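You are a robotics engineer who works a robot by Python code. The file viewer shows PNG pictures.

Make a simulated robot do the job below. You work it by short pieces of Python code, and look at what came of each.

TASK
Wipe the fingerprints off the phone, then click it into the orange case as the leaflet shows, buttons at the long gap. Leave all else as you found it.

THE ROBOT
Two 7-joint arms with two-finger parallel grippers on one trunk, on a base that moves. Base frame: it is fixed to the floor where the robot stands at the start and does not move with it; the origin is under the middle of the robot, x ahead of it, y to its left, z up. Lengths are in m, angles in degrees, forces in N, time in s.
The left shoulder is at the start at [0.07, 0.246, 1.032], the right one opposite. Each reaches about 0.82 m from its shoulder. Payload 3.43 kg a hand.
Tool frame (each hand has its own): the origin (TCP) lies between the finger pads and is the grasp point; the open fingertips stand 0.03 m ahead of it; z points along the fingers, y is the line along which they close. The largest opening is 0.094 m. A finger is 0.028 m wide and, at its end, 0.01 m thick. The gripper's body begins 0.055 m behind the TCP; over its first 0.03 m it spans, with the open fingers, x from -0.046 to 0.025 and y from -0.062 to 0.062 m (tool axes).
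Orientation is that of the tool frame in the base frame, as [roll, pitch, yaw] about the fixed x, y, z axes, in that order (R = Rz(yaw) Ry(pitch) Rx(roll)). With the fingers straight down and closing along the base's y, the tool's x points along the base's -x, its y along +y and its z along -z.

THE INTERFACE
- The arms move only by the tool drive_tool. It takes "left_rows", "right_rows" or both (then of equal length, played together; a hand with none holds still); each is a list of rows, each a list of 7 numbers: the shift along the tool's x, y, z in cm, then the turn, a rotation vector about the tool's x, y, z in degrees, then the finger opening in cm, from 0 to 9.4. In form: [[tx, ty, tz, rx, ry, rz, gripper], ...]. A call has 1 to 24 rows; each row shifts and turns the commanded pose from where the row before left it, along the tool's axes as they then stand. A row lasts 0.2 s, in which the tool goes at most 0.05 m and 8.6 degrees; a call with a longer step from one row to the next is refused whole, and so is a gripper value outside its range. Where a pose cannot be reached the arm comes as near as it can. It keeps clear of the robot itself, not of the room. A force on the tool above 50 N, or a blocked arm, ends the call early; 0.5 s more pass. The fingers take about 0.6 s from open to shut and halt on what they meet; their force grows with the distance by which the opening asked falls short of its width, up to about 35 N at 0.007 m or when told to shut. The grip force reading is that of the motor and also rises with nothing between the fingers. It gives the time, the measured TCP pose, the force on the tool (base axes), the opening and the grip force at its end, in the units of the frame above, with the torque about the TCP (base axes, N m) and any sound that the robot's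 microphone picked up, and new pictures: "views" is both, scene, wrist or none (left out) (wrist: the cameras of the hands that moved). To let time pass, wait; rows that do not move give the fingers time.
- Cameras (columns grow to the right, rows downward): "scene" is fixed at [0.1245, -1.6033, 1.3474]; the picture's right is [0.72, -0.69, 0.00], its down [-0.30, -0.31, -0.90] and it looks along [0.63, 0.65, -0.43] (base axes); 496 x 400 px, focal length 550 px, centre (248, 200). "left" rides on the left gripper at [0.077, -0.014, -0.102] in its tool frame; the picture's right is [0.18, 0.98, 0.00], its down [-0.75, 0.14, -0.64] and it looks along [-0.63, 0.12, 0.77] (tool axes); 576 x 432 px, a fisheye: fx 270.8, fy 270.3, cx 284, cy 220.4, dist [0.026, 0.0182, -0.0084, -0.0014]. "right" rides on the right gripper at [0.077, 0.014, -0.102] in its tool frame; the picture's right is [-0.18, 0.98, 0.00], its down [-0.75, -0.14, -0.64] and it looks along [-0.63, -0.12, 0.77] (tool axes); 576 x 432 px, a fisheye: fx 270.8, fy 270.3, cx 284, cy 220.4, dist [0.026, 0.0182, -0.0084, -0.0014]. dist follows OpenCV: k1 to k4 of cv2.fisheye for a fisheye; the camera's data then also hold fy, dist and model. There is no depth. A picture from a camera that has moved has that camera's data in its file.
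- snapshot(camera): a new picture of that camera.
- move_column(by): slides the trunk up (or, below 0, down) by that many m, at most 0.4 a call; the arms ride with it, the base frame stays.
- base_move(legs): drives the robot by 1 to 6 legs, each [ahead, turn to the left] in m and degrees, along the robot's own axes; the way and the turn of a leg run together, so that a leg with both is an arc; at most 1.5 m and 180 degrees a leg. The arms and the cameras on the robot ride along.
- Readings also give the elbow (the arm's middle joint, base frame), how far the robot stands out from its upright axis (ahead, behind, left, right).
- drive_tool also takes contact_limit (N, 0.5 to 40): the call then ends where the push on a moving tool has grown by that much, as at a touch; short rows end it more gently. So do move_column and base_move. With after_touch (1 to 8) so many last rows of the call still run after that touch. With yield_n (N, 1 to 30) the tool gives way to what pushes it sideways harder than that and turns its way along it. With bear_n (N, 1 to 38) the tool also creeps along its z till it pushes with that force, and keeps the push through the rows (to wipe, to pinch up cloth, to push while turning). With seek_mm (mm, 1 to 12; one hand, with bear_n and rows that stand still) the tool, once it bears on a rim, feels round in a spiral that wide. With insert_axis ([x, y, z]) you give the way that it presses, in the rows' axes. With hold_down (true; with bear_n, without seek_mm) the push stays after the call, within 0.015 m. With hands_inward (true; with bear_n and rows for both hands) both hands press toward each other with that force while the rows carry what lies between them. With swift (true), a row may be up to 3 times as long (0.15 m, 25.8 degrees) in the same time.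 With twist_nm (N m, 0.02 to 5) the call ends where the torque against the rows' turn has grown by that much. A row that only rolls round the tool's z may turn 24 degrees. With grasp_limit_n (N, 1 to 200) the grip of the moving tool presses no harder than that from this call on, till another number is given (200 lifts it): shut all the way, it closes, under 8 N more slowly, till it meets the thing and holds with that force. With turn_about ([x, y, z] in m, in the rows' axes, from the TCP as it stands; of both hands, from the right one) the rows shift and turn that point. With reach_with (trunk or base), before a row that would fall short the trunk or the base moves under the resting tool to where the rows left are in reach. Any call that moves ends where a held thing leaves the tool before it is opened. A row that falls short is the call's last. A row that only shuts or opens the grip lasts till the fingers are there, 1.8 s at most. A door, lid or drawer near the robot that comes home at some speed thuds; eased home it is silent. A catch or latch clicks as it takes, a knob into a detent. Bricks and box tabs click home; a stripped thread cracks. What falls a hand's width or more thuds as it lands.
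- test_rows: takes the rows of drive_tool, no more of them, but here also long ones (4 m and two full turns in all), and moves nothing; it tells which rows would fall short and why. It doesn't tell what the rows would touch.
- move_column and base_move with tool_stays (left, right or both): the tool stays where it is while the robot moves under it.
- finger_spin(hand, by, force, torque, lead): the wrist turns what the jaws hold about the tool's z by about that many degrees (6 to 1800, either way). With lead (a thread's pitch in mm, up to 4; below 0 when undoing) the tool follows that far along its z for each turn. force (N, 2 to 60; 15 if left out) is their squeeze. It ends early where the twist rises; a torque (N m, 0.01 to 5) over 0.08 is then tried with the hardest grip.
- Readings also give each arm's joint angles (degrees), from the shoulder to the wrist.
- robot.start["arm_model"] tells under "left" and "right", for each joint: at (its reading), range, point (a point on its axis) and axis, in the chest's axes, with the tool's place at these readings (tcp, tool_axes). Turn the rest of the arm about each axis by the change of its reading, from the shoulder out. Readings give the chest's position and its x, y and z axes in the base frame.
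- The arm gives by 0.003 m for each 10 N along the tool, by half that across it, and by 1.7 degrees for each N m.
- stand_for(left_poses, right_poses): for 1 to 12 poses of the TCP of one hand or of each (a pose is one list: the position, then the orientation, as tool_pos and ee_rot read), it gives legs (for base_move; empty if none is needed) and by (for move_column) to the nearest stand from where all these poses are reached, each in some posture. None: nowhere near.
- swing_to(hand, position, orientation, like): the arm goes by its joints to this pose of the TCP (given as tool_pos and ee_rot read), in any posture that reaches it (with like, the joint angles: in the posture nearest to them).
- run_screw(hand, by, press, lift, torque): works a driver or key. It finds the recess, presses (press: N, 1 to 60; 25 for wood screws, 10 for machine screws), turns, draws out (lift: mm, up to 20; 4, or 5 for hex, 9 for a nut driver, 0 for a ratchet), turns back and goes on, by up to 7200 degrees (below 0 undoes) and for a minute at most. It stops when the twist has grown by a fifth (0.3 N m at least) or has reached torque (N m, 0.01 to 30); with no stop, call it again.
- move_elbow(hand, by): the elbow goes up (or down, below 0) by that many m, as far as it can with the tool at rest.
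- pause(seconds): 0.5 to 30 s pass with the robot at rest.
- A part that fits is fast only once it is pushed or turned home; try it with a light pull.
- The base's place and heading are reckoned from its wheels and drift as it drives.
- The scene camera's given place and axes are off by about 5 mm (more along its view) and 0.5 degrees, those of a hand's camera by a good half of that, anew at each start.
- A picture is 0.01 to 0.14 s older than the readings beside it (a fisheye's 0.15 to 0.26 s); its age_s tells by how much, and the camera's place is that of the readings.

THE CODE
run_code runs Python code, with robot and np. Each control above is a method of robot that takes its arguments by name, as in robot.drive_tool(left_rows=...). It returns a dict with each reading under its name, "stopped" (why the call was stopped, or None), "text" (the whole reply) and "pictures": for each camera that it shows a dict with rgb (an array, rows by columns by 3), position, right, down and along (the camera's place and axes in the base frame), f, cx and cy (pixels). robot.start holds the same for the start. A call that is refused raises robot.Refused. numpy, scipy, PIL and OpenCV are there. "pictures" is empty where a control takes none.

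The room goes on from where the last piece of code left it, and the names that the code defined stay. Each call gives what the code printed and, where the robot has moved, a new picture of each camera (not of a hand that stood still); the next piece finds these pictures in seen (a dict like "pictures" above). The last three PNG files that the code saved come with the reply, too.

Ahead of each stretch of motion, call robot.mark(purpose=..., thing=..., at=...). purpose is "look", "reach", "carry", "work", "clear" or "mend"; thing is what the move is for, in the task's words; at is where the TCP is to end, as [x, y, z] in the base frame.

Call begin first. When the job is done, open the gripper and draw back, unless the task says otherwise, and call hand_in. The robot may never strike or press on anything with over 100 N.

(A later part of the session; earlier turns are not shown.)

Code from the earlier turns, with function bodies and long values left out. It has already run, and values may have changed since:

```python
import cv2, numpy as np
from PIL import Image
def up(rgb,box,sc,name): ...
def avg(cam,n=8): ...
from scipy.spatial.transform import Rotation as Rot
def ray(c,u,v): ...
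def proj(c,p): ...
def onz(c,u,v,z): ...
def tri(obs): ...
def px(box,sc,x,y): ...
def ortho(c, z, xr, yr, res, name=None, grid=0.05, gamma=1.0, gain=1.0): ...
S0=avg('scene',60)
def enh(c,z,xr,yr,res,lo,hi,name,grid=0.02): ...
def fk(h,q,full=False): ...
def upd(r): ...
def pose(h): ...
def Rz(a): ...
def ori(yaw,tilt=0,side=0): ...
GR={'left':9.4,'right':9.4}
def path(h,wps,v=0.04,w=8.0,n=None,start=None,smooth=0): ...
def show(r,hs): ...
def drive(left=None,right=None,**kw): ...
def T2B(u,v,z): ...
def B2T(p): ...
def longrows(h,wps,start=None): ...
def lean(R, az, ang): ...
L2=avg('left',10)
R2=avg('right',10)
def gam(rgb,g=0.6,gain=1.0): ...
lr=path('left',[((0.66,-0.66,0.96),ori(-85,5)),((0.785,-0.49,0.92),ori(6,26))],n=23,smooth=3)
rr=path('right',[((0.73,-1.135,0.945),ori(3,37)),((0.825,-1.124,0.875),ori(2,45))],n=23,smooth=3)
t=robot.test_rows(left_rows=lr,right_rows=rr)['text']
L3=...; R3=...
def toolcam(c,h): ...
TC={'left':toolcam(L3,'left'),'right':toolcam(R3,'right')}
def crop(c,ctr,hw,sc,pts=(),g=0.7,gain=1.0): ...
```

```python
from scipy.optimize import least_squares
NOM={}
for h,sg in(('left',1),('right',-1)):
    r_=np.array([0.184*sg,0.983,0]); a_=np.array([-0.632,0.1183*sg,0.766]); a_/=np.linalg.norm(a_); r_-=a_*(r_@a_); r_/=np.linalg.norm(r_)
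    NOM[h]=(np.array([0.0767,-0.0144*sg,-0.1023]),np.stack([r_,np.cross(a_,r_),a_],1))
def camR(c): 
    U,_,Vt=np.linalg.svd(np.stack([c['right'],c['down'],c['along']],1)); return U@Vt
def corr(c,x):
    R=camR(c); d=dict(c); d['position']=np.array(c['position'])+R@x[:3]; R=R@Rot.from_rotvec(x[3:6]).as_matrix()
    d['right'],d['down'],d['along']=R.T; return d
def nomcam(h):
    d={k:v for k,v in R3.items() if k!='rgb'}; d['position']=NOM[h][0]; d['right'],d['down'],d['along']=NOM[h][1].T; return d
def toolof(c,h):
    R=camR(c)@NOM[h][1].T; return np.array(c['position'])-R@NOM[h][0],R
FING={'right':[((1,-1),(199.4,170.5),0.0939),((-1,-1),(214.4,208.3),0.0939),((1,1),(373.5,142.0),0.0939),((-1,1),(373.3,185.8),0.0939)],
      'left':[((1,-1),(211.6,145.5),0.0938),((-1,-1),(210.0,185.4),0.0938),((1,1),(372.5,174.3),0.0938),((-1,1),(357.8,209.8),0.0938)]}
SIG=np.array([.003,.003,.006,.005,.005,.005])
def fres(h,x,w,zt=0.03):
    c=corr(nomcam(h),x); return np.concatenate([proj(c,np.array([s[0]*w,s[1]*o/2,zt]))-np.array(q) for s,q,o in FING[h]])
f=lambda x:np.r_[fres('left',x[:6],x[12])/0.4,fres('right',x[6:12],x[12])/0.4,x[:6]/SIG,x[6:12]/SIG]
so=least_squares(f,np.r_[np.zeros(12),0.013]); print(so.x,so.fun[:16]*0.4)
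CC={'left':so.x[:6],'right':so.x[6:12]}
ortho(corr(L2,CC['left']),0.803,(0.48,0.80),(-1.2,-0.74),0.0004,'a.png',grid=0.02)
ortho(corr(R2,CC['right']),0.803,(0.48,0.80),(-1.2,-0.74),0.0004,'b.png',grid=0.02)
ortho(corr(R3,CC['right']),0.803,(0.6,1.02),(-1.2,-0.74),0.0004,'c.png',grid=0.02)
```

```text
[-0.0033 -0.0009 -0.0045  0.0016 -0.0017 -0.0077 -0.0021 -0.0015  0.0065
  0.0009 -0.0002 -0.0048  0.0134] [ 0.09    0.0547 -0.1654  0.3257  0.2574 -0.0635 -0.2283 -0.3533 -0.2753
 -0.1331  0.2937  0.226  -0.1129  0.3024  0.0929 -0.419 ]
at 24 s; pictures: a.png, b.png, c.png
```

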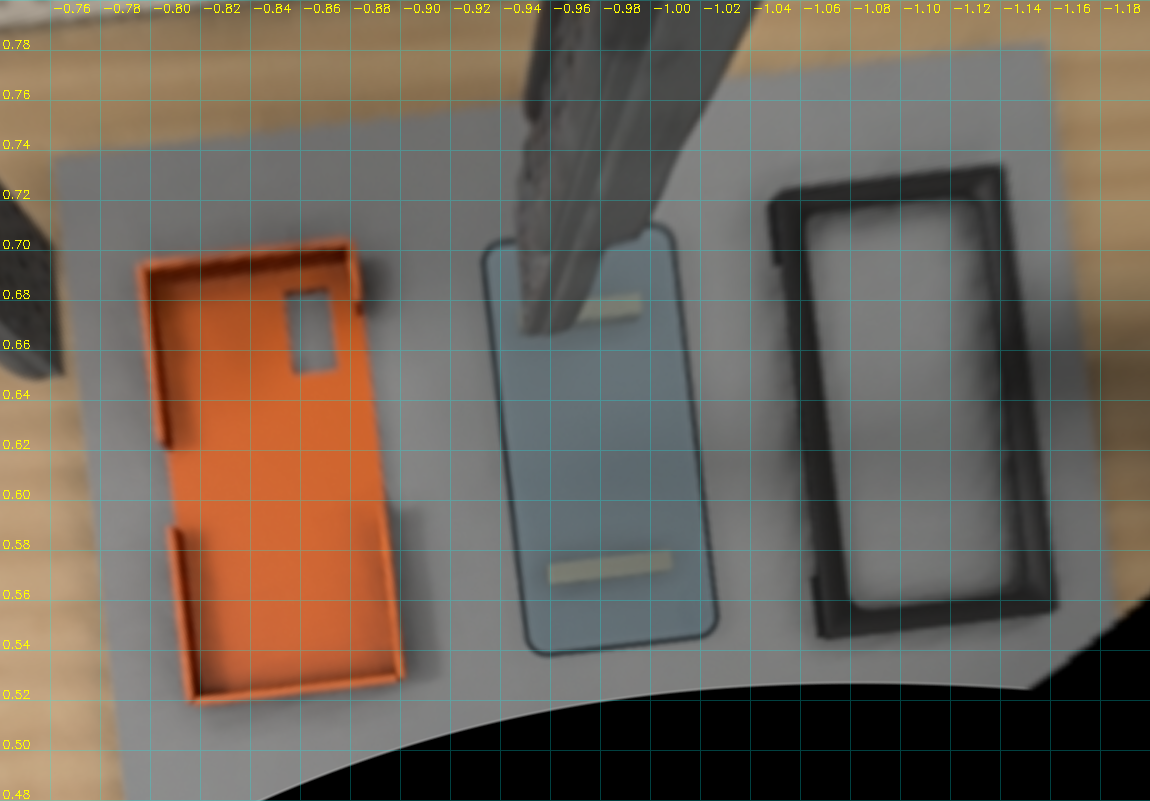

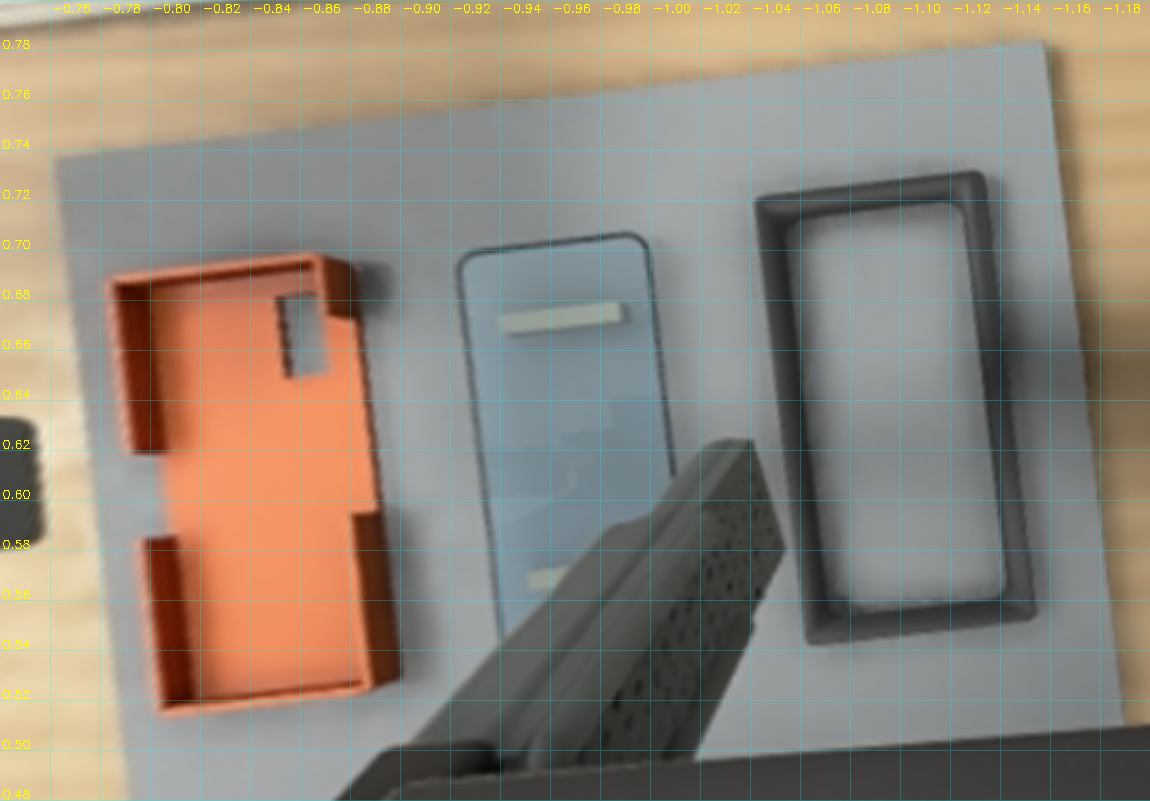

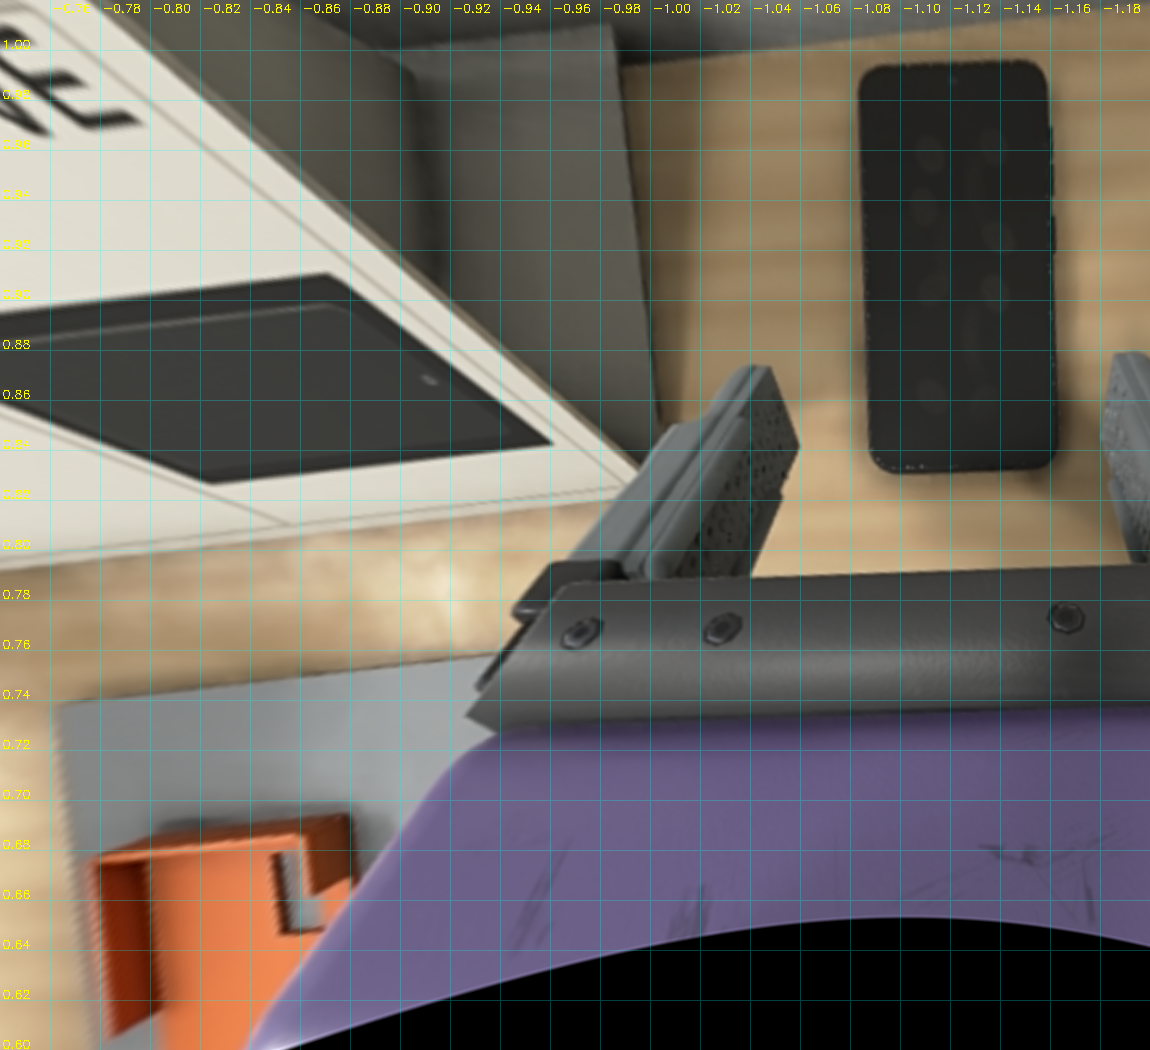

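```python
from scipy.ndimage import map_coordinates, gaussian_filter1d
OB={'mat':[0.622,-0.976,6.5,0.28,0.40,0.8035,0.80],'case':[0.611,-0.849,6.5,0.17,0.082,0.816,0.8035],'glass':[0.623,-0.975,6.5,0.162,0.074,0.812,0.811],
    'frame':[0.638,-1.099,6.5,0.177,0.089,0.811,0.8035],'phone':[0.913,-1.122,1.6,0.162,0.075,0.808,0.80]}
OB={k:np.array(v,float) for k,v in OB.items()}
S0s=dict(S0); S0s['position']=np.array(S0['position'])+np.array([-0.04,-0.005,0.003])
VW={'L2':(L2,'left'),'R2':(R2,'right'),'L3':(L3,'left'),'R3':(R3,'right'),'S0':(S0s,'scene')}
CC['scene']=np.zeros(6); VD={}
def cam(n,cc=None,vd=None):
    cc=cc or CC; vd=VD if vd is None else vd
    return corr(VW[n][0],cc[VW[n][1]]+vd.get(n,0))
def epts(o,side,lv,s,off=0):
    s=np.asarray(s,float); L=o[3]/2+off; W=o[4]/2+off; z=o[5] if lv=='t' else o[6] if lv=='b' else o[5]+lv
    a,b={'f':(L+0*s,s),'n':(-L+0*s,s),'l':(s,W+0*s),'r':(s,-W+0*s)}[side]
    return np.stack([a,b,0*s],1)@Rz(o[2]).T+np.array([o[0],o[1],z])
def chan(c,k):
    im=np.asarray(c['rgb'],float)
    return {'mat':im[...,0]-im[...,2],'case':im[...,2]}.get(k,im.mean(2))
def detect(c,o,kind,side,lv,a,b,rad=3,n=10):
    s=np.linspace(a,b,n); im=chan(c,kind); out=[]
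    q=proj(c,epts(o,side,lv,s)); t=proj(c,epts(o,side,lv,s+1e-4))-q; t/=np.linalg.norm(t,axis=1)[:,None]
    ou=proj(c,epts(o,side,lv,s,1e-3))-q; nn=np.stack([-t[:,1],t[:,0]],1); nn*=np.sign((nn*ou).sum(1))[:,None]
    d=np.arange(-rad-3,rad+3.01,0.1)
    for i in range(n):
        pr=np.mean([map_coordinates(im,[q[i,1]+d*nn[i,1]+k*t[i,1],q[i,0]+d*nn[i,0]+k*t[i,0]],order=1,mode='nearest') for k in(-2,-1,0,1,2)],0)
        g=gaussian_filter1d(pr,8,order=2,truncate=6) if kind=='glass' else gaussian_filter1d(pr,6,order=1)
        j=30+np.argmax(g[30:-30])
        if 30<j<len(d)-31: out.append((s[i],*(q[i]+d[j]*nn[i])))
    return np.array(out).reshape(-1,3)
def eres(c,o,side,lv,D):
    q=proj(c,epts(o,side,lv,D[:,0])); t=proj(c,epts(o,side,lv,D[:,0]+1e-4))-q; t/=np.linalg.norm(t,axis=1)[:,None]
    e=D[:,1:]-q; return e[:,0]*t[:,1]-e[:,1]*t[:,0]
E=[('L2','mat','f','t',0.05,0.19),('L2','mat','f','t',-0.19,-0.09),('L2','mat','l','t',-0.11,0.03),('L2','mat','r','t',-0.06,0.13),
('R2','mat','f','t',-0.19,0.19),('R2','mat','l','t',-0.13,0.13),('R2','mat','r','t',-0.12,0.13),('R3','mat','f','t',0.06,0.19),('R3','mat','l','t',0.03,0.13),
('L3','mat','f','t',-0.15,0.19),('L3','mat','l','t',0.06,0.13),
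('S0','mat','f','t',-0.19,0.19),('S0','mat','l','t',-0.13,0.13),('S0','mat','n','t',-0.19,0.19),('S0','mat','r','t',-0.13,0.13),
('L2','case','f','t',-.035,.035),('L2','case','n','t',-.035,.035),('L2','case','l','t',.025,.078),('L2','case','l','t',-.078,-.025),('L2','case','r','t',-.078,-.025),('L2','case','r','b',-.01,.05),
('R2','case','f','t',-.035,.035),('R2','case','n','t',-.035,.035),('R2','case','l','t',.025,.078),('R2','case','l','t',-.078,-.025),('R2','case','r','b',-.078,.078),
('R3','case','l','t',.025,.078),('R3','case','f','b',-.035,.035),
('S0','case','f','t',-.035,.035),('S0','case','l','t',.025,.078),('S0','case','l','t',-.078,-.025),('S0','case','n','b',-.035,.035),('S0','case','r','b',-.078,.078),
('L2','glass','l','t',-.065,.065),('L2','glass','r','t',-.065,.065),('L2','glass','n','t',-.025,.025),
('R2','glass','l','t',-.06,.065),('R2','glass','r','t',0,.065),('R2','glass','f','t',-.025,.025)]
E+=[('S0','glass',s_,'t',-a,a) for s_,a in(('l',.065),('r',.065),('f',.025),('n',.025))]
E+=[('R2','frame',s_,'t',-a,a) for s_,a in(('l',.08),('r',.08),('f',.038),('n',.038))]
E+=[('L2','frame','r','t',-.08,.08),('L2','frame','f','t',-.038,.038),('L2','frame','n','b',-.038,.038),('L2','frame','l','b',.068,.083),('L2','frame','l','b',-.083,-.068),('S0','frame','l','t',-.08,.08),('S0','frame','f','t',-.038,.038),('S0','frame','n','b',-.038,.038)]
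E+=[('R3','phone','l',-0.001,-.065,.065),('R3','phone','r',-0.001,-.065,0),('R3','phone','f',-0.0005,-.025,.025),('R3','phone','n','b',-.025,.025),
('L2','phone','r',-0.0005,-.065,.065),('L2','phone','n','b',-.025,.025),
('S0','phone','l',-0.0005,-.065,.065),('S0','phone','f',-0.0005,-.025,.025),('S0','phone','r','b',-.065,.065),('S0','phone','n','b',-.025,.025)]
def kind(k): return k.rstrip('0123456789')
def bundle(rads=(4,2.5,2),extra=None):
    global CC,VD,FW
    for rad in rads:
        Ds=[detect(cam(e[0]),OB[e[1]],kind(e[1]),*e[2:],rad=rad) for e in E]
        ks=list(OB); vs=[v for v in VW if VW[v][1]!='scene']
        x0=np.r_[CC['left'],CC['right'],CC['scene'],0.0134,np.concatenate([OB[k] for k in ks]),np.concatenate([VD.get(v,np.zeros(6)) for v in vs])]
        def un(x):
            n=19+7*len(ks)
            return {'left':x[:6],'right':x[6:12],'scene':x[12:18]},x[18],{k:x[19+7*i:26+7*i] for i,k in enumerate(ks)},{v:x[n+6*i:n+6*i+6] for i,v in enumerate(vs)}
        def f(x):
            cc,w,ob,vd=un(x); cs={v:cam(v,cc,vd) for v in VW}
            r=[eres(cs[e[0]],ob[e[1]],e[2],e[3],D)/0.6 for e,D in zip(E,Ds) if len(D)]
            r+=[fres('left',cc['left'],w)/0.4,fres('right',cc['right'],w)/0.4,cc['left']/SIG,cc['right']/SIG,cc['scene']/0.05]
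            r+=[vd[v]/np.array([.0005]*3+[.0015]*3) for v in vs]+[(ob[k]-OB[k])/np.array([.02,.02,10,.02,.02,.02,.02]) for k in ks]
            r+=[np.array([ob['case'][6]-ob['mat'][5],ob['frame'][6]-ob['mat'][5]])/0.0004]
            if extra: r+=[extra(ob,cc,vd)]
            return np.concatenate(r)
        so=least_squares(f,x0,loss='soft_l1',x_scale='jac',max_nfev=12); CC,FW,ob,VD=un(so.x); OB.update(ob)
    for k in OB: print(k,OB[k])
    print(CC,FW); print({v:np.round(VD[v]*1000,1) for v in VD})
    for e,D in zip(E,Ds):
        r=eres(cam(e[0]),OB[e[1]],e[2],e[3],D) if len(D) else np.array([9])
        if abs(r.mean())>0.4 or r.std()>0.4 or len(D)<6: print(e,len(D),round(r.mean(),2),round(r.std(),2))
bundle((5,3,2))
```

```text
mat [ 0.6218 -0.9754  6.696   0.2802  0.4     0.8046  0.8   ]
case [ 0.6085 -0.8522  6.8768  0.1648  0.0816  0.8171  0.8046]
glass [ 0.6215 -0.9764  6.6322  0.1595  0.0734  0.8138  0.811 ]
frame [ 0.6371 -1.0997  6.6321  0.176   0.0902  0.8118  0.8053]
phone [ 0.9128 -1.123   1.9663  0.1624  0.0758  0.8051  0.7992]
{'left': array([-0.003 , -0.0014, -0.0046, -0.0022, -0.0031, -0.0073]), 'right': array([-0.0012, -0.0013,  0.0067,  0.0022, -0.0055, -0.0058]), 'scene': array([ 0.009 ,  0.0054,  0.0116,  0.0032, -0.0077, -0.0007])} 0.013413934298569952
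{'L2': array([ 0.4,  0.3,  0.1, -0.4,  0.2, -1.1]), 'R2': array([ 0.2, -0.3,  0.2,  0.4,  0.1,  1.4]), 'L3': array([-0.1,  0.3, -0. , -0.7, -0.1,  2.5]), 'R3': array([ 0.1,  0.1, -0.1, -0. ,  0. , -1.1])}
('R3', 'mat', 'l', 't', 0.03, 0.13) 10 0.12 0.52
('L3', 'mat', 'l', 't', 0.06, 0.13) 8 -0.1 0.47
('L2', 'case', 'r', 't', -0.078, -0.025) 10 -0.67 0.19
('L2', 'case', 'r', 'b', -0.01, 0.05) 10 0.41 0.28
('R2', 'case', 'f', 't', -0.035, 0.035) 10 0.4 0.05
at 24 s; pictures: none, as the robot has not moved
```

```python
cS=cam('S0'); cL=cam('L3')
o1,d1=ray(cL,400,208); _,d2=ray(cL,570,84); n=np.cross(d1,d2)
for q in[(161.8,189.5),(201,70.5)]:
    o,d=ray(cS,*q); print('leaflet edge',o+d*((o1-o)@n)/(d@n))
for a,b in[((203,437),(229,223)),((312,316),(229,186)),((556,202),(226,71)),((505,540),(348,232))]:
    print(tri([(cS,*px((100,135),10,*a)),(cL,*b)]))
up(gam(L3['rgb'],0.7,1.6),(200,10,430,245),4.5,'a.png')
Rw=[((0.8356,-1.1255,0.83),ori(2,52)),((0.8356,-1.1255,0.83),ori(2,52)),((0.62,-1.08,0.88),ori(25,52)),((0.567,-0.696,0.86),ori(80,52)),((0.567,-0.696,0.83),ori(80,52)),((0.567,-0.696,0.83),ori(80,52)),((0.567,-0.696,0.83),ori(80,52)),((0.567,-0.696,0.83),ori(80,52)),((0.58,-0.62,0.83),ori(80,0)),((0.6085,-0.852,0.84),ori(7,0))]
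Lw=[((0.815,-0.507,0.835),ori(6,12)),((0.78,-0.5,0.96),ori(6,12)),((0.62,-0.5,0.96),ori(0,0)),((0.6,-0.5,0.96),lean(ori(-10),80,15)),((0.589,-0.56,0.845),lean(ori(-10),80,15)),((0.571,-0.67,0.845),lean(ori(-10),80,20)),((0.589,-0.56,0.845),lean(ori(-10),80,15))]+[((0.815,-0.507,0.835),ori(6,12))]*3
print(robot.test_rows(left_rows=longrows('left',Lw),right_rows=longrows('right',Rw))['text'])
```

```text
leaflet edge [ 0.7719 -0.5937  0.8036]
leaflet edge [ 0.9256 -0.5686  1.0606]
(array([ 0.739 , -0.4566,  0.801 ]), [0.0010660682837242883, 0.0010660682837240814])
(array([ 0.7767, -0.4506,  0.8216]), [0.0014012269022557827, 0.0014012269022557618])
(array([ 0.8706, -0.4228,  0.8203]), [0.0017291529532031883, 0.0017291529532030441])
(array([ 0.757 , -0.5689,  0.8031]), [0.001627774770653306, 0.0016277747706531505])
right hand would fall short: row 3, 4 (row 3: joint 4 at its end (1 is at the shoulder); short by 0.01 m and 1.0 degrees; another posture of the arm reaches the last pose; with reach_with the robot looks for a place from which the rows are in reach)
at 24 s; pictures: scene, a.png
```

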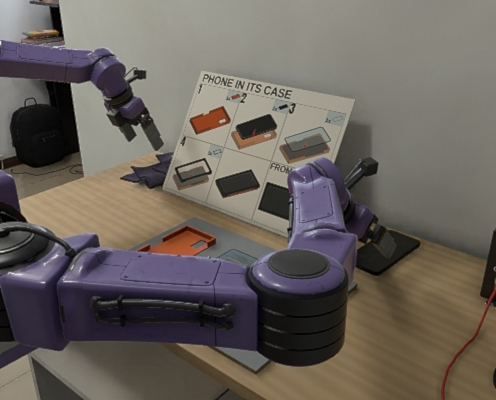

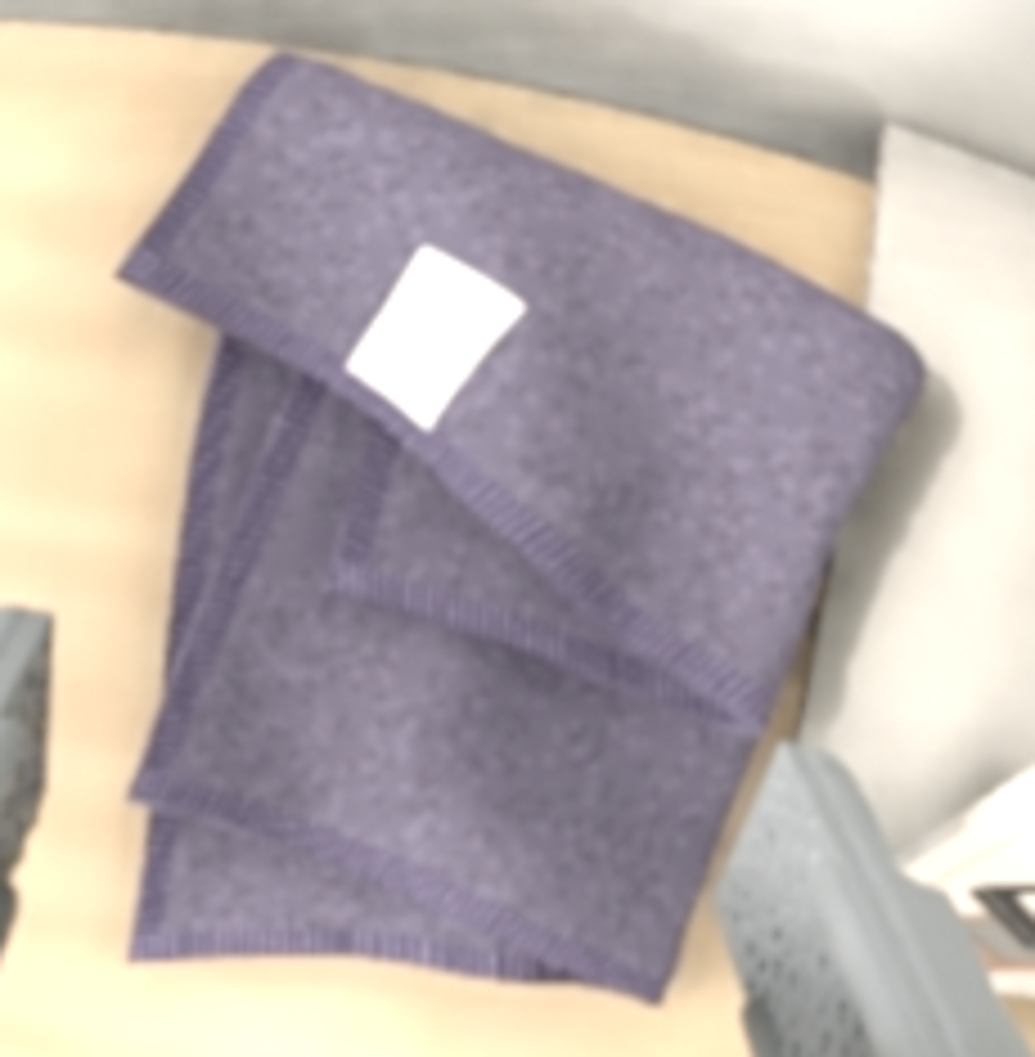

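```python
PG=np.array([0.8353,-1.1256,0.8355]); RG=ori(1.9,52)
RC=ori(3,14); CT=np.array([0.848,-0.511,0.804]); 
pl=CT-RC[:,2]*(0.03+0.022)
lr=path('left',[((0.818,-0.504,0.89),ori(4,19),7.5),(pl,RC,6.5)],n=6,smooth=1)
rr=path('right',[(PG,RG,9.0)],n=6)
t=robot.test_rows(left_rows=lr,right_rows=rr)['text']; print(t)
if t.startswith('every'):
    robot.mark(purpose='reach',thing='phone and cloth',at=[0.8353,-1.1256,0.83])
    r=drive(left=lr,right=rr)
    R4=avg('right',10); VW['R4']=(R4,'right')
    ortho(cam('R4'),0.807,(0.78,1.02),(-1.22,-1.02),0.00025,'b.png',gamma=0.6,grid=0.02)
```

```text
every row is in reach
time_s: 25.4
left_tool_pos: [0.8338, -0.5111, 0.8551]
left_ee_rot: [179.9, -14.0, 3.2]
left_force: [0.5, 0.9, -0.3]
left_ft_torque: [-0.03, 0.03, 0.02]
left_width: 0.0651
left_grip_force: 0.0
left_joint angles: [106.4, 26.2, 52.6, 49.5, 96.3, 76.1, -7.0]
left_elbow: [0.4583, -0.4794, 1.0922]
right_tool_pos: [0.8362, -1.1267, 0.8367]
right_ee_rot: [-179.9, -51.8, 1.5]
right_force: [0.6, 0.3, 0.5]
right_ft_torque: [-0.02, -0.01, 0.02]
right_width: 0.091
right_grip_force: 0.1
right_joint angles: [86.5, 62.8, 81.6, 99.6, -125.7, -52.6, -102.1]
right_elbow: [0.4224, -1.3312, 1.0224]
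left joints allow a turn about the tool's z of: [160.0, -180.0]
right joints allow a turn about the tool's z of: [290.0, -150.0]
trunk travel left (down, up): [-0.612, 0.228]
robot x, y, heading: [0.1577, -0.8584, 5.0]
stands out: [0.78, 0.272, 0.427, 0.56]
chest position: [0.1548, -0.861, 1.0344]
chest axes: [[0.9963, 0.086, 0.0001], [-0.086, 0.9963, 0.0], [-0.0001, 0.0, 1.0]]
at 25 s; pictures: scene, right, left, b.png
```

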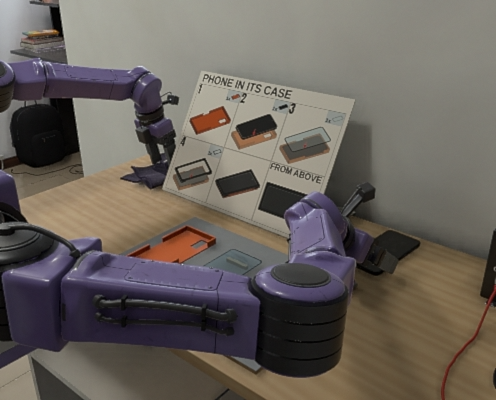

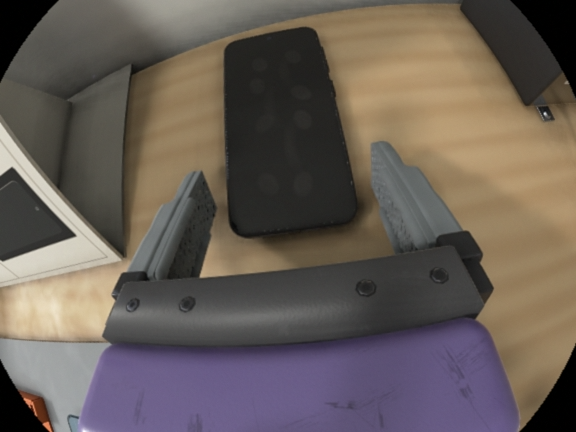

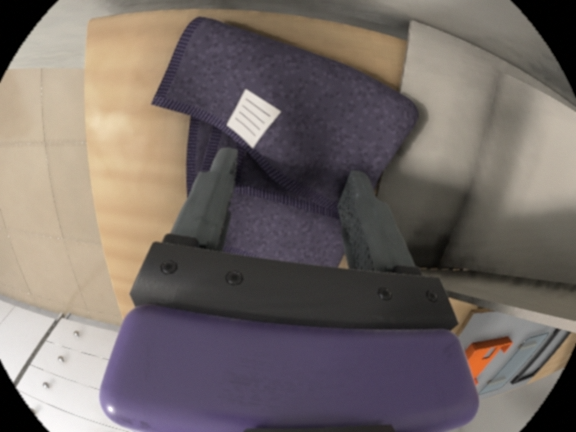

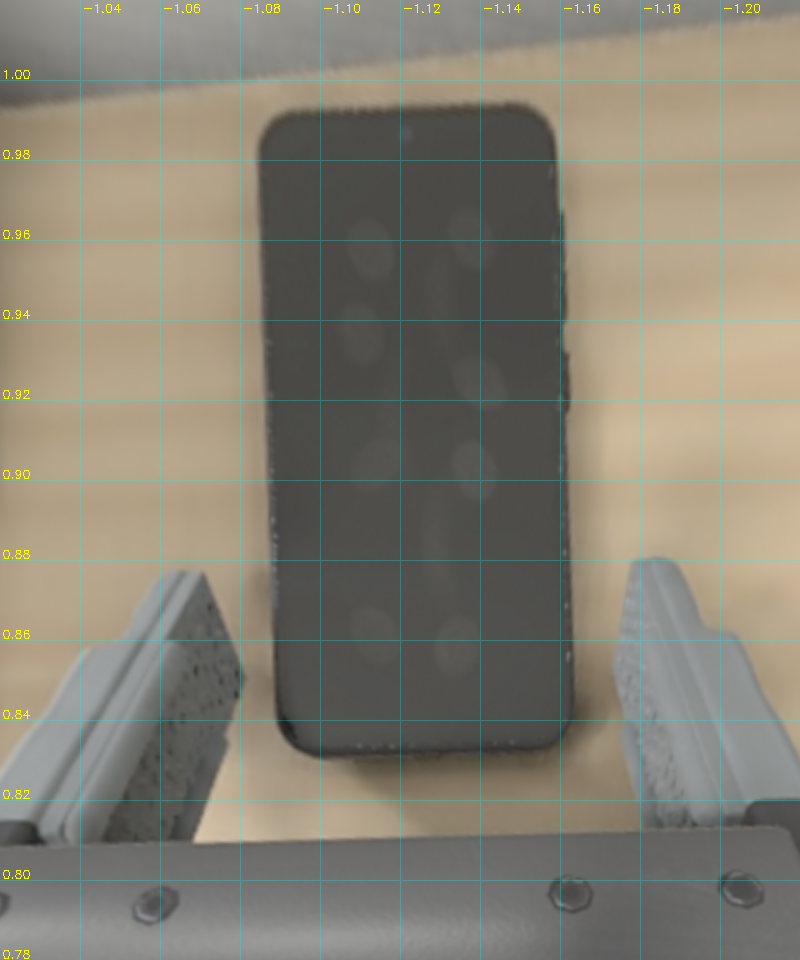

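```python
print(toolof(R4,'right')[0])
def rowb(h,d,g=None,rot=(0,0,0)):
    R=pose(h)[1]; return [float(x) for x in np.r_[R.T@np.array(d,float)*100,R.T@np.array(rot,float),GR[h] if g is None else g]]
rows=[rowb('right',(-0.0002,0.0006,-0.002))]*2+[rowb('right',(0,0,-0.001))]*8+[rowb('right',(0,0,0.0012))]
r=drive(right=rows,contact_limit=2.5,after_touch=1)
```

```text
[ 0.8358 -1.1278  0.8371]
time_s: 27.6
left_tool_pos: [0.8341, -0.5109, 0.8549]
left_ee_rot: [179.9, -14.1, 3.2]
left_force: [-0.7, 0.1, 0.4]
left_ft_torque: [-0.01, -0.02, -0.03]
left_width: 0.0651
left_grip_force: 0.0
left_joint angles: [106.7, 26.2, 52.5, 49.5, 96.2, 76.4, -7.1]
left_elbow: [0.4556, -0.4823, 1.0904]
right_tool_pos: [0.8354, -1.1249, 0.8303]
right_ee_rot: [-179.9, -51.8, 1.6]
right_force: [0.2, 0.2, 0.6]
right_ft_torque: [0.01, 0.06, -0.02]
right_width: 0.091
right_grip_force: 0.1
right_joint angles: [86.2, 62.5, 81.6, 99.5, -126.2, -52.7, -101.5]
right_elbow: [0.4245, -1.3303, 1.0172]
right joints allow a turn about the tool's z of: [290.0, -150.0]
a touch in row 6; it went on from row 11
trunk travel left (down, up): [-0.613, 0.227]
robot x, y, heading: [0.1577, -0.8584, 5.0]
stands out: [0.78, 0.272, 0.427, 0.559]
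chest position: [0.1556, -0.8616, 1.0312]
chest axes: [[0.9963, 0.086, -0.0002], [-0.086, 0.9963, 0.0001], [0.0002, -0.0001, 1.0]]
at 28 s; pictures: scene, right
```

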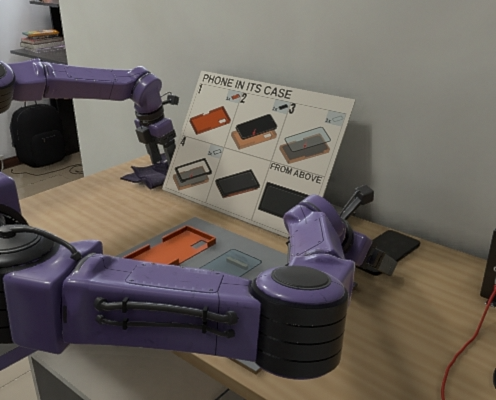

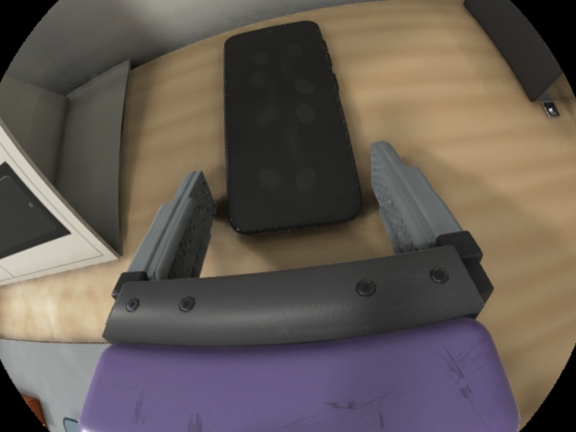

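```python
r=drive(right=[[0,0,0,0,0,0,6.4]])
R5=avg('right',16); VW['R5']=(R5,'right')
robot.mark(purpose='reach',thing='cloth',at=[0.84,-0.511,0.838])
r=drive(left=[[0,0,0.5,0,0,0,6.5]]*2+[[0,0,0,0,0,0,6.5]]*4+[[0,0,0,0,0,0,0]],bear_n=7)
S=avg('scene',6); up(gam(S['rgb'],0.7,1.4),(100,110,210,210),8,'a.png')
```

```text
time_s: 28.1
left_tool_pos: [0.8342, -0.5109, 0.8548]
left_ee_rot: [179.9, -14.0, 3.2]
left_force: [0.1, -0.6, 0.1]
left_mean force: [0.18, -0.08, 0.37]
left_ft_torque: [0.01, 0.03, 0.0]
left_width: 0.0651
left_grip_force: 0.1
left_joint angles: [106.7, 26.2, 52.5, 49.5, 96.2, 76.4, -7.1]
left_elbow: [0.4556, -0.4823, 1.0904]
right_tool_pos: [0.8356, -1.1257, 0.831]
right_ee_rot: [-179.8, -51.8, 1.6]
right_force: [0.4, -0.1, -0.2]
right_mean force: [0.15, 0.22, 0.17]
right_ft_torque: [-0.01, -0.02, 0.04]
right_width: 0.0756
right_grip_force: 34.9
right_joint angles: [86.2, 62.7, 81.6, 99.7, -126.1, -52.6, -101.7]
right_elbow: [0.4256, -1.3312, 1.0164]
right joints allow a turn about the tool's z of: [290.0, -150.0]
trunk travel left (down, up): [-0.613, 0.227]
robot x, y, heading: [0.1577, -0.8584, 5.0]
stands out: [0.781, 0.272, 0.427, 0.559]
chest position: [0.1557, -0.8617, 1.0312]
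chest axes: [[0.9963, 0.086, -0.0003], [-0.086, 0.9963, 0.0001], [0.0003, -0.0001, 1.0]]
time_s: 31.1
left_tool_pos: [0.8384, -0.5114, 0.8426]
left_ee_rot: [179.7, -14.4, 3.2]
left_force: [0.0, -0.8, 6.1]
left_mean force: [-0.64, -0.58, 6.52]
left_ft_torque: [-0.12, 0.06, 0.05]
left_width: 0.0149
left_grip_force: 35.1
left_joint angles: [104.4, 25.3, 53.3, 47.0, 96.7, 75.3, -7.7]
left_elbow: [0.4624, -0.4848, 1.0795]
right_tool_pos: [0.8353, -1.126, 0.8312]
right_ee_rot: [-179.8, -51.7, 1.5]
right_force: [-0.6, -0.4, 0.4]
right_mean force: [-0.07, 0.05, 0.19]
right_ft_torque: [0.01, 0.03, 0.01]
right_width: 0.0756
right_grip_force: 35.3
right_joint angles: [86.2, 62.5, 81.6, 99.5, -126.0, -52.7, -101.6]
right_elbow: [0.4257, -1.3293, 1.0132]
left joints allow a turn about the tool's z of: [160.0, -180.0]
trunk travel left (down, up): [-0.613, 0.227]
robot x, y, heading: [0.1577, -0.8584, 5.0]
stands out: [0.784, 0.272, 0.421, 0.56]
chest position: [0.1532, -0.8605, 1.0303]
chest axes: [[0.9963, 0.0861, 0.0007], [-0.0861, 0.9963, 0.0007], [-0.0007, -0.0008, 1.0]]
at 31 s; pictures: scene, right, left, a.png
```

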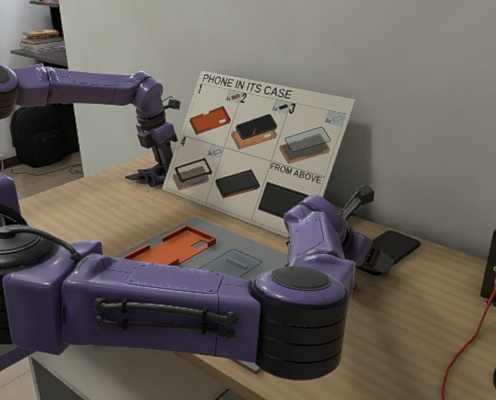

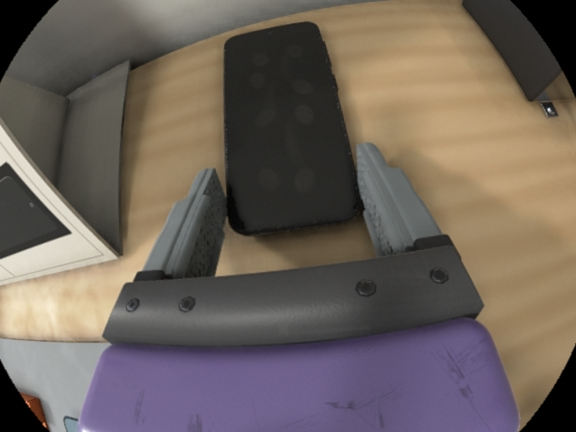

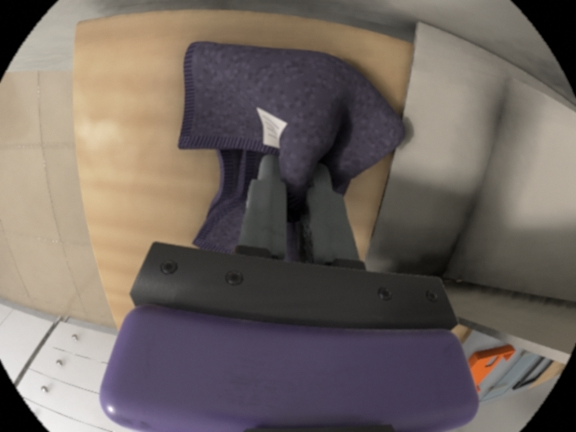

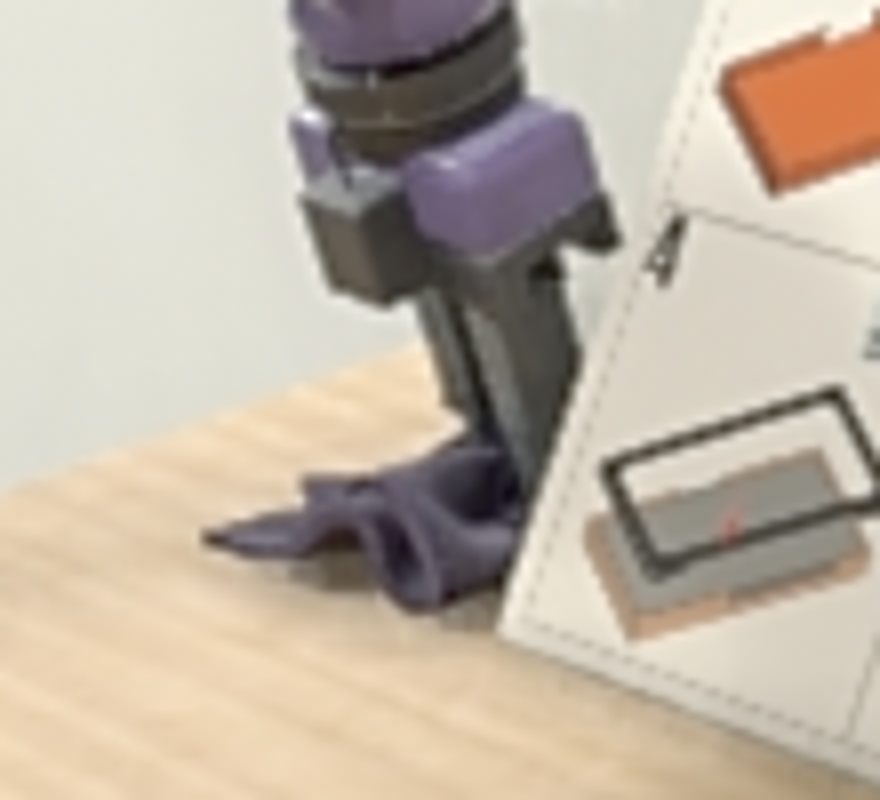

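```python
CLOTH_HOME=pose('left')
lr=path('left',[((0.825,-0.505,0.90),ori(3,13)),((0.76,-0.495,0.965),ori(2,8))],n=7,smooth=2)
rr=path('right',[((0.833,-1.126,0.85),ori(1.9,52)),((0.805,-1.127,0.868),ori(1.9,52))],n=7,smooth=2)
robot.mark(purpose='carry',thing='phone and cloth',at=[0.567,-0.696,0.831])
r=drive(left=lr,right=rr)
S=avg('scene',6); up(gam(S['rgb'],0.7,1.4),(60,60,210,210),6,'a.png')
```

```text
time_s: 33.4
left_tool_pos: [0.761, -0.4959, 0.9591]
left_ee_rot: [-179.9, -7.6, 2.1]
left_force: [-0.4, -0.1, -0.2]
left_ft_torque: [-0.01, -0.01, 0.13]
left_width: 0.0147
left_grip_force: 34.8
left_joint angles: [125.3, 35.7, 48.2, 66.3, 92.9, 93.4, -11.5]
left_elbow: [0.4062, -0.4394, 1.1573]
right_tool_pos: [0.804, -1.1275, 0.8676]
right_ee_rot: [179.5, -52.3, 2.5]
right_force: [-1.0, -0.6, -1.0]
right_ft_torque: [-0.01, 0.19, 0.0]
right_width: 0.0756
right_grip_force: 34.6
right_joint angles: [90.7, 68.7, 81.7, 109.1, -122.3, -58.1, -101.3]
right_elbow: [0.4026, -1.3453, 1.0282]
left joints allow a turn about the tool's z of: [160.0, -180.0]
right joints allow a turn about the tool's z of: [280.0, -70.0]
trunk travel left (down, up): [-0.613, 0.227]
robot x, y, heading: [0.1577, -0.8584, 5.0]
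stands out: [0.723, 0.272, 0.473, 0.575]
chest position: [0.155, -0.8615, 1.0315]
chest axes: [[0.9963, 0.086, -0.0007], [-0.086, 0.9963, 0.0001], [0.0007, 0.0, 1.0]]
at 33 s; pictures: scene, right, left, a.png
```

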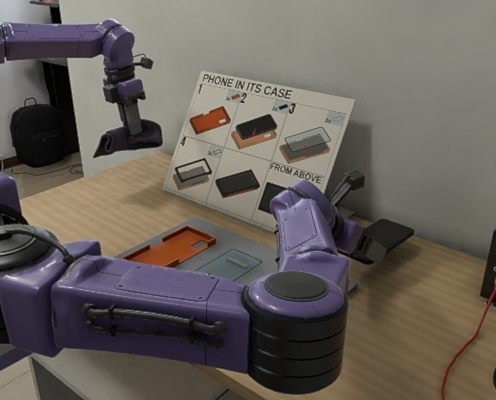

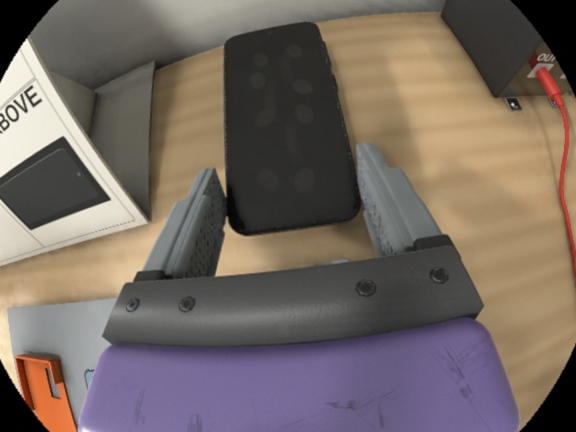

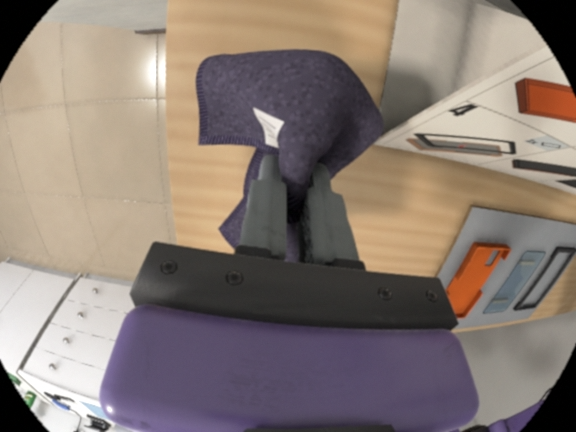

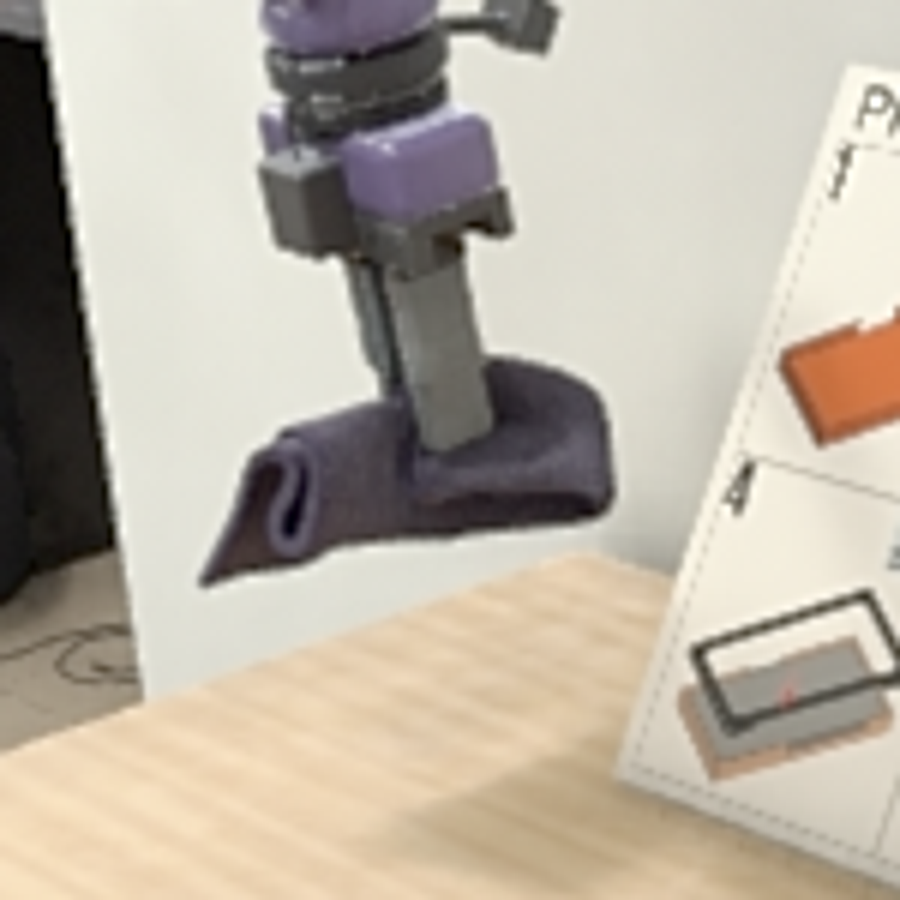

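```python
WP=np.array([0.567,-0.696,0.831]); WY=80
rr=path('right',[((0.70,-1.12,0.875),ori(9,52)),((0.648,-1.06,0.88),ori(30,52)),((0.625,-0.94,0.88),ori(52,52)),((0.59,-0.79,0.875),ori(73,52)),((0.567,-0.70,0.858),ori(WY,52)),(WP+[0,0,0.006],ori(WY,52))],n=20,smooth=2)
lr=path('left',[((0.60,-0.53,0.92),lean(ori(-10,5),WY,8))],n=20)
t=robot.test_rows(left_rows=lr,right_rows=rr)['text']; print(t)
if t.startswith('every'):
    r=drive(left=lr,right=rr)
    if not r['stopped']:
        r=drive(right=[rowb('right',(0,0,-0.002))]*2+[rowb('right',(0,0,-0.001))]*7,contact_limit=3)
```

```text
every row is in reach
time_s: 37.9
left_tool_pos: [0.6007, -0.5285, 0.92]
left_ee_rot: [172.0, -5.1, -9.7]
left_force: [0.0, 0.2, -0.4]
left_ft_torque: [0.15, 0.01, 0.2]
left_width: 0.0148
left_grip_force: 34.4
left_joint angles: [141.6, 64.4, 42.5, 110.7, 87.6, 91.4, -6.5]
left_elbow: [0.2883, -0.3501, 1.1315]
right_tool_pos: [0.5707, -0.6917, 0.8364]
right_ee_rot: [-179.9, -51.9, 79.7]
right_force: [-0.7, 0.6, -2.0]
right_ft_torque: [-0.12, 0.02, 0.0]
right_width: 0.0756
right_grip_force: 34.6
right_joint angles: [85.5, 24.7, 81.3, 111.0, -106.9, -36.7, -146.9]
right_elbow: [0.5276, -1.171, 1.0064]
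left joints allow a turn about the tool's z of: [160.0, -180.0]
right joints allow a turn about the tool's z of: [340.0, -90.0]
trunk travel left (down, up): [-0.613, 0.227]
robot x, y, heading: [0.1577, -0.8584, 5.0]
stands out: [0.568, 0.272, 0.576, 0.401]
chest position: [0.1551, -0.8607, 1.0334]
chest axes: [[0.9963, 0.086, -0.0004], [-0.086, 0.9963, -0.0003], [0.0004, 0.0004, 1.0]]
time_s: 40.2
left_tool_pos: [0.601, -0.5284, 0.9197]
left_ee_rot: [172.2, -5.1, -9.4]
left_force: [0.2, -0.3, 0.2]
left_ft_torque: [0.13, 0.0, 0.21]
left_width: 0.0148
left_grip_force: 34.3
left_joint angles: [141.6, 64.3, 42.5, 110.7, 87.4, 91.4, -6.2]
left_elbow: [0.2883, -0.3501, 1.1315]
right_tool_pos: [0.5698, -0.6936, 0.8304]
right_ee_rot: [-179.9, -51.9, 79.7]
right_force: [0.9, -1.1, -1.3]
right_ft_torque: [-0.15, 0.02, -0.01]
right_width: 0.0756
right_grip_force: 34.4
right_joint angles: [85.0, 24.8, 80.7, 111.1, -108.1, -36.1, -146.6]
right_elbow: [0.5255, -1.1716, 1.0057]
right joints allow a turn about the tool's z of: [340.0, -90.0]
trunk travel left (down, up): [-0.613, 0.227]
robot x, y, heading: [0.1577, -0.8584, 5.0]
stands out: [0.569, 0.272, 0.576, 0.402]
chest position: [0.1551, -0.8609, 1.0333]
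chest axes: [[0.9963, 0.086, -0.0003], [-0.086, 0.9963, -0.0002], [0.0003, 0.0002, 1.0]]
stopped in row 9 (right hand): the force on the tool changed by as much as was asked; the commanded pose now lies on the row's line, as far along as the tool got
at 40 s; pictures: scene, right, left
```

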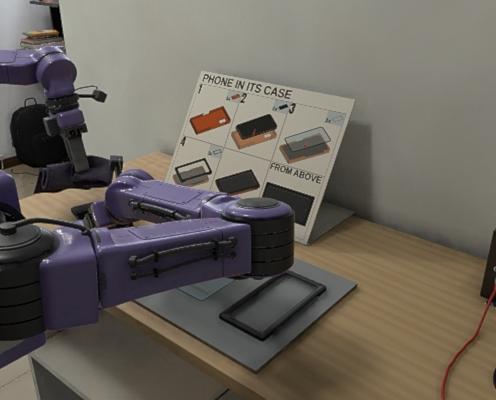

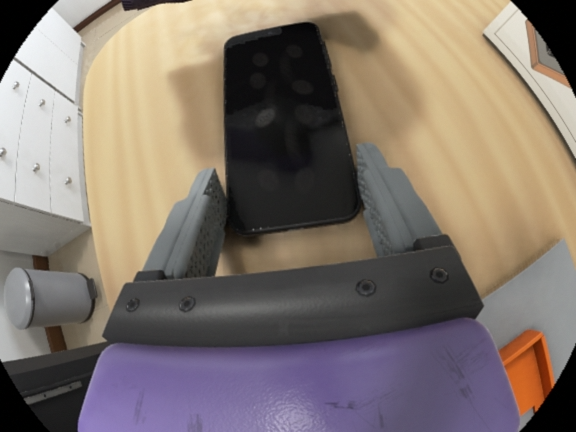

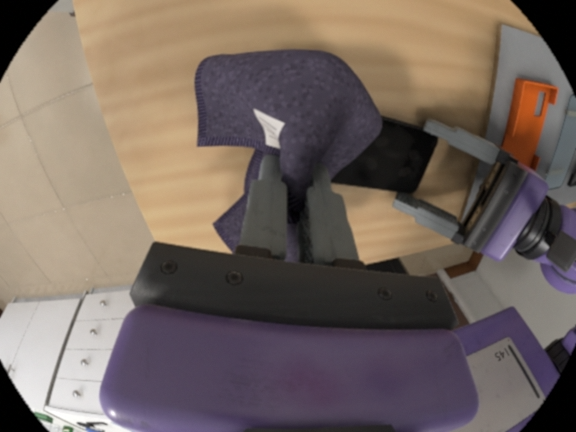

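```python
R6=avg('right',30); L6=avg('left',6); VW['R6']=(R6,'right'); VW['L6']=(L6,'left')
pr,Rr=pose('right'); PY=79.9; AX=Rz(PY); PC=pr+AX@np.array([0.0773,0,0]); PC[2]=0.808
def screen(c,lo=0,hi=70,res=0.0002):
    c=corr(c,CC['right']); s=np.arange(0.088,-0.088,-res); t=np.arange(0.046,-0.046,-res); S_,T_=np.meshgrid(s,t,indexing='ij')
    uv=proj(c,np.stack([S_,T_,0*S_],-1)@AX.T+PC).astype(np.float32)
    im=cv2.remap(np.asarray(c['rgb'],np.float32),uv[...,0],uv[...,1],cv2.INTER_CUBIC)
    return (np.clip((im-lo)/(hi-lo),0,1)*255).astype(np.uint8)
def wp(s,t,z):
    R=lean(ori(PY-90,3),PY,np.interp(s,[-0.05,0.05],[15,5])); return (PC+AX@np.array([s,t,z])-0.03*R[:,2],R)
robot.mark(purpose='work',thing='cloth on the phone',at=[float(x) for x in wp(0.045,0,0.012)[0]])
r=drive(left=path('left',[wp(0.05,-0.012,0.04)+(None,0.025),wp(0.047,-0.012,0.014)+(None,0.009)]))
```

```text
time_s: 41.7
left_tool_pos: [0.6011, -0.5721, 0.8542]
left_ee_rot: [174.7, -3.2, -9.8]
left_force: [-0.4, 0.2, 6.5]
left_ft_torque: [-0.01, -0.02, 0.18]
left_width: 0.0147
left_grip_force: 34.0
left_joint angles: [131.3, 57.1, 43.6, 113.4, 86.5, 80.1, 6.2]
left_elbow: [0.3293, -0.3672, 1.1296]
right_tool_pos: [0.5691, -0.6932, 0.8301]
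right_ee_rot: [-179.9, -51.9, 79.7]
right_force: [0.6, 1.0, -3.2]
right_ft_torque: [-0.37, 0.02, -0.05]
right_width: 0.0756
right_grip_force: 35.0
right_joint angles: [84.9, 24.9, 80.7, 111.1, -108.3, -36.2, -146.5]
right_elbow: [0.5271, -1.1745, 1.0031]
left joints allow a turn about the tool's z of: [170.0, -160.0]
trunk travel left (down, up): [-0.613, 0.227]
robot x, y, heading: [0.1577, -0.8584, 5.0]
stands out: [0.569, 0.272, 0.557, 0.403]
chest position: [0.1548, -0.8611, 1.0336]
chest axes: [[0.9963, 0.086, 0.0001], [-0.086, 0.9963, 0.0001], [-0.0001, -0.0001, 1.0]]
at 42 s; pictures: scene, left
```

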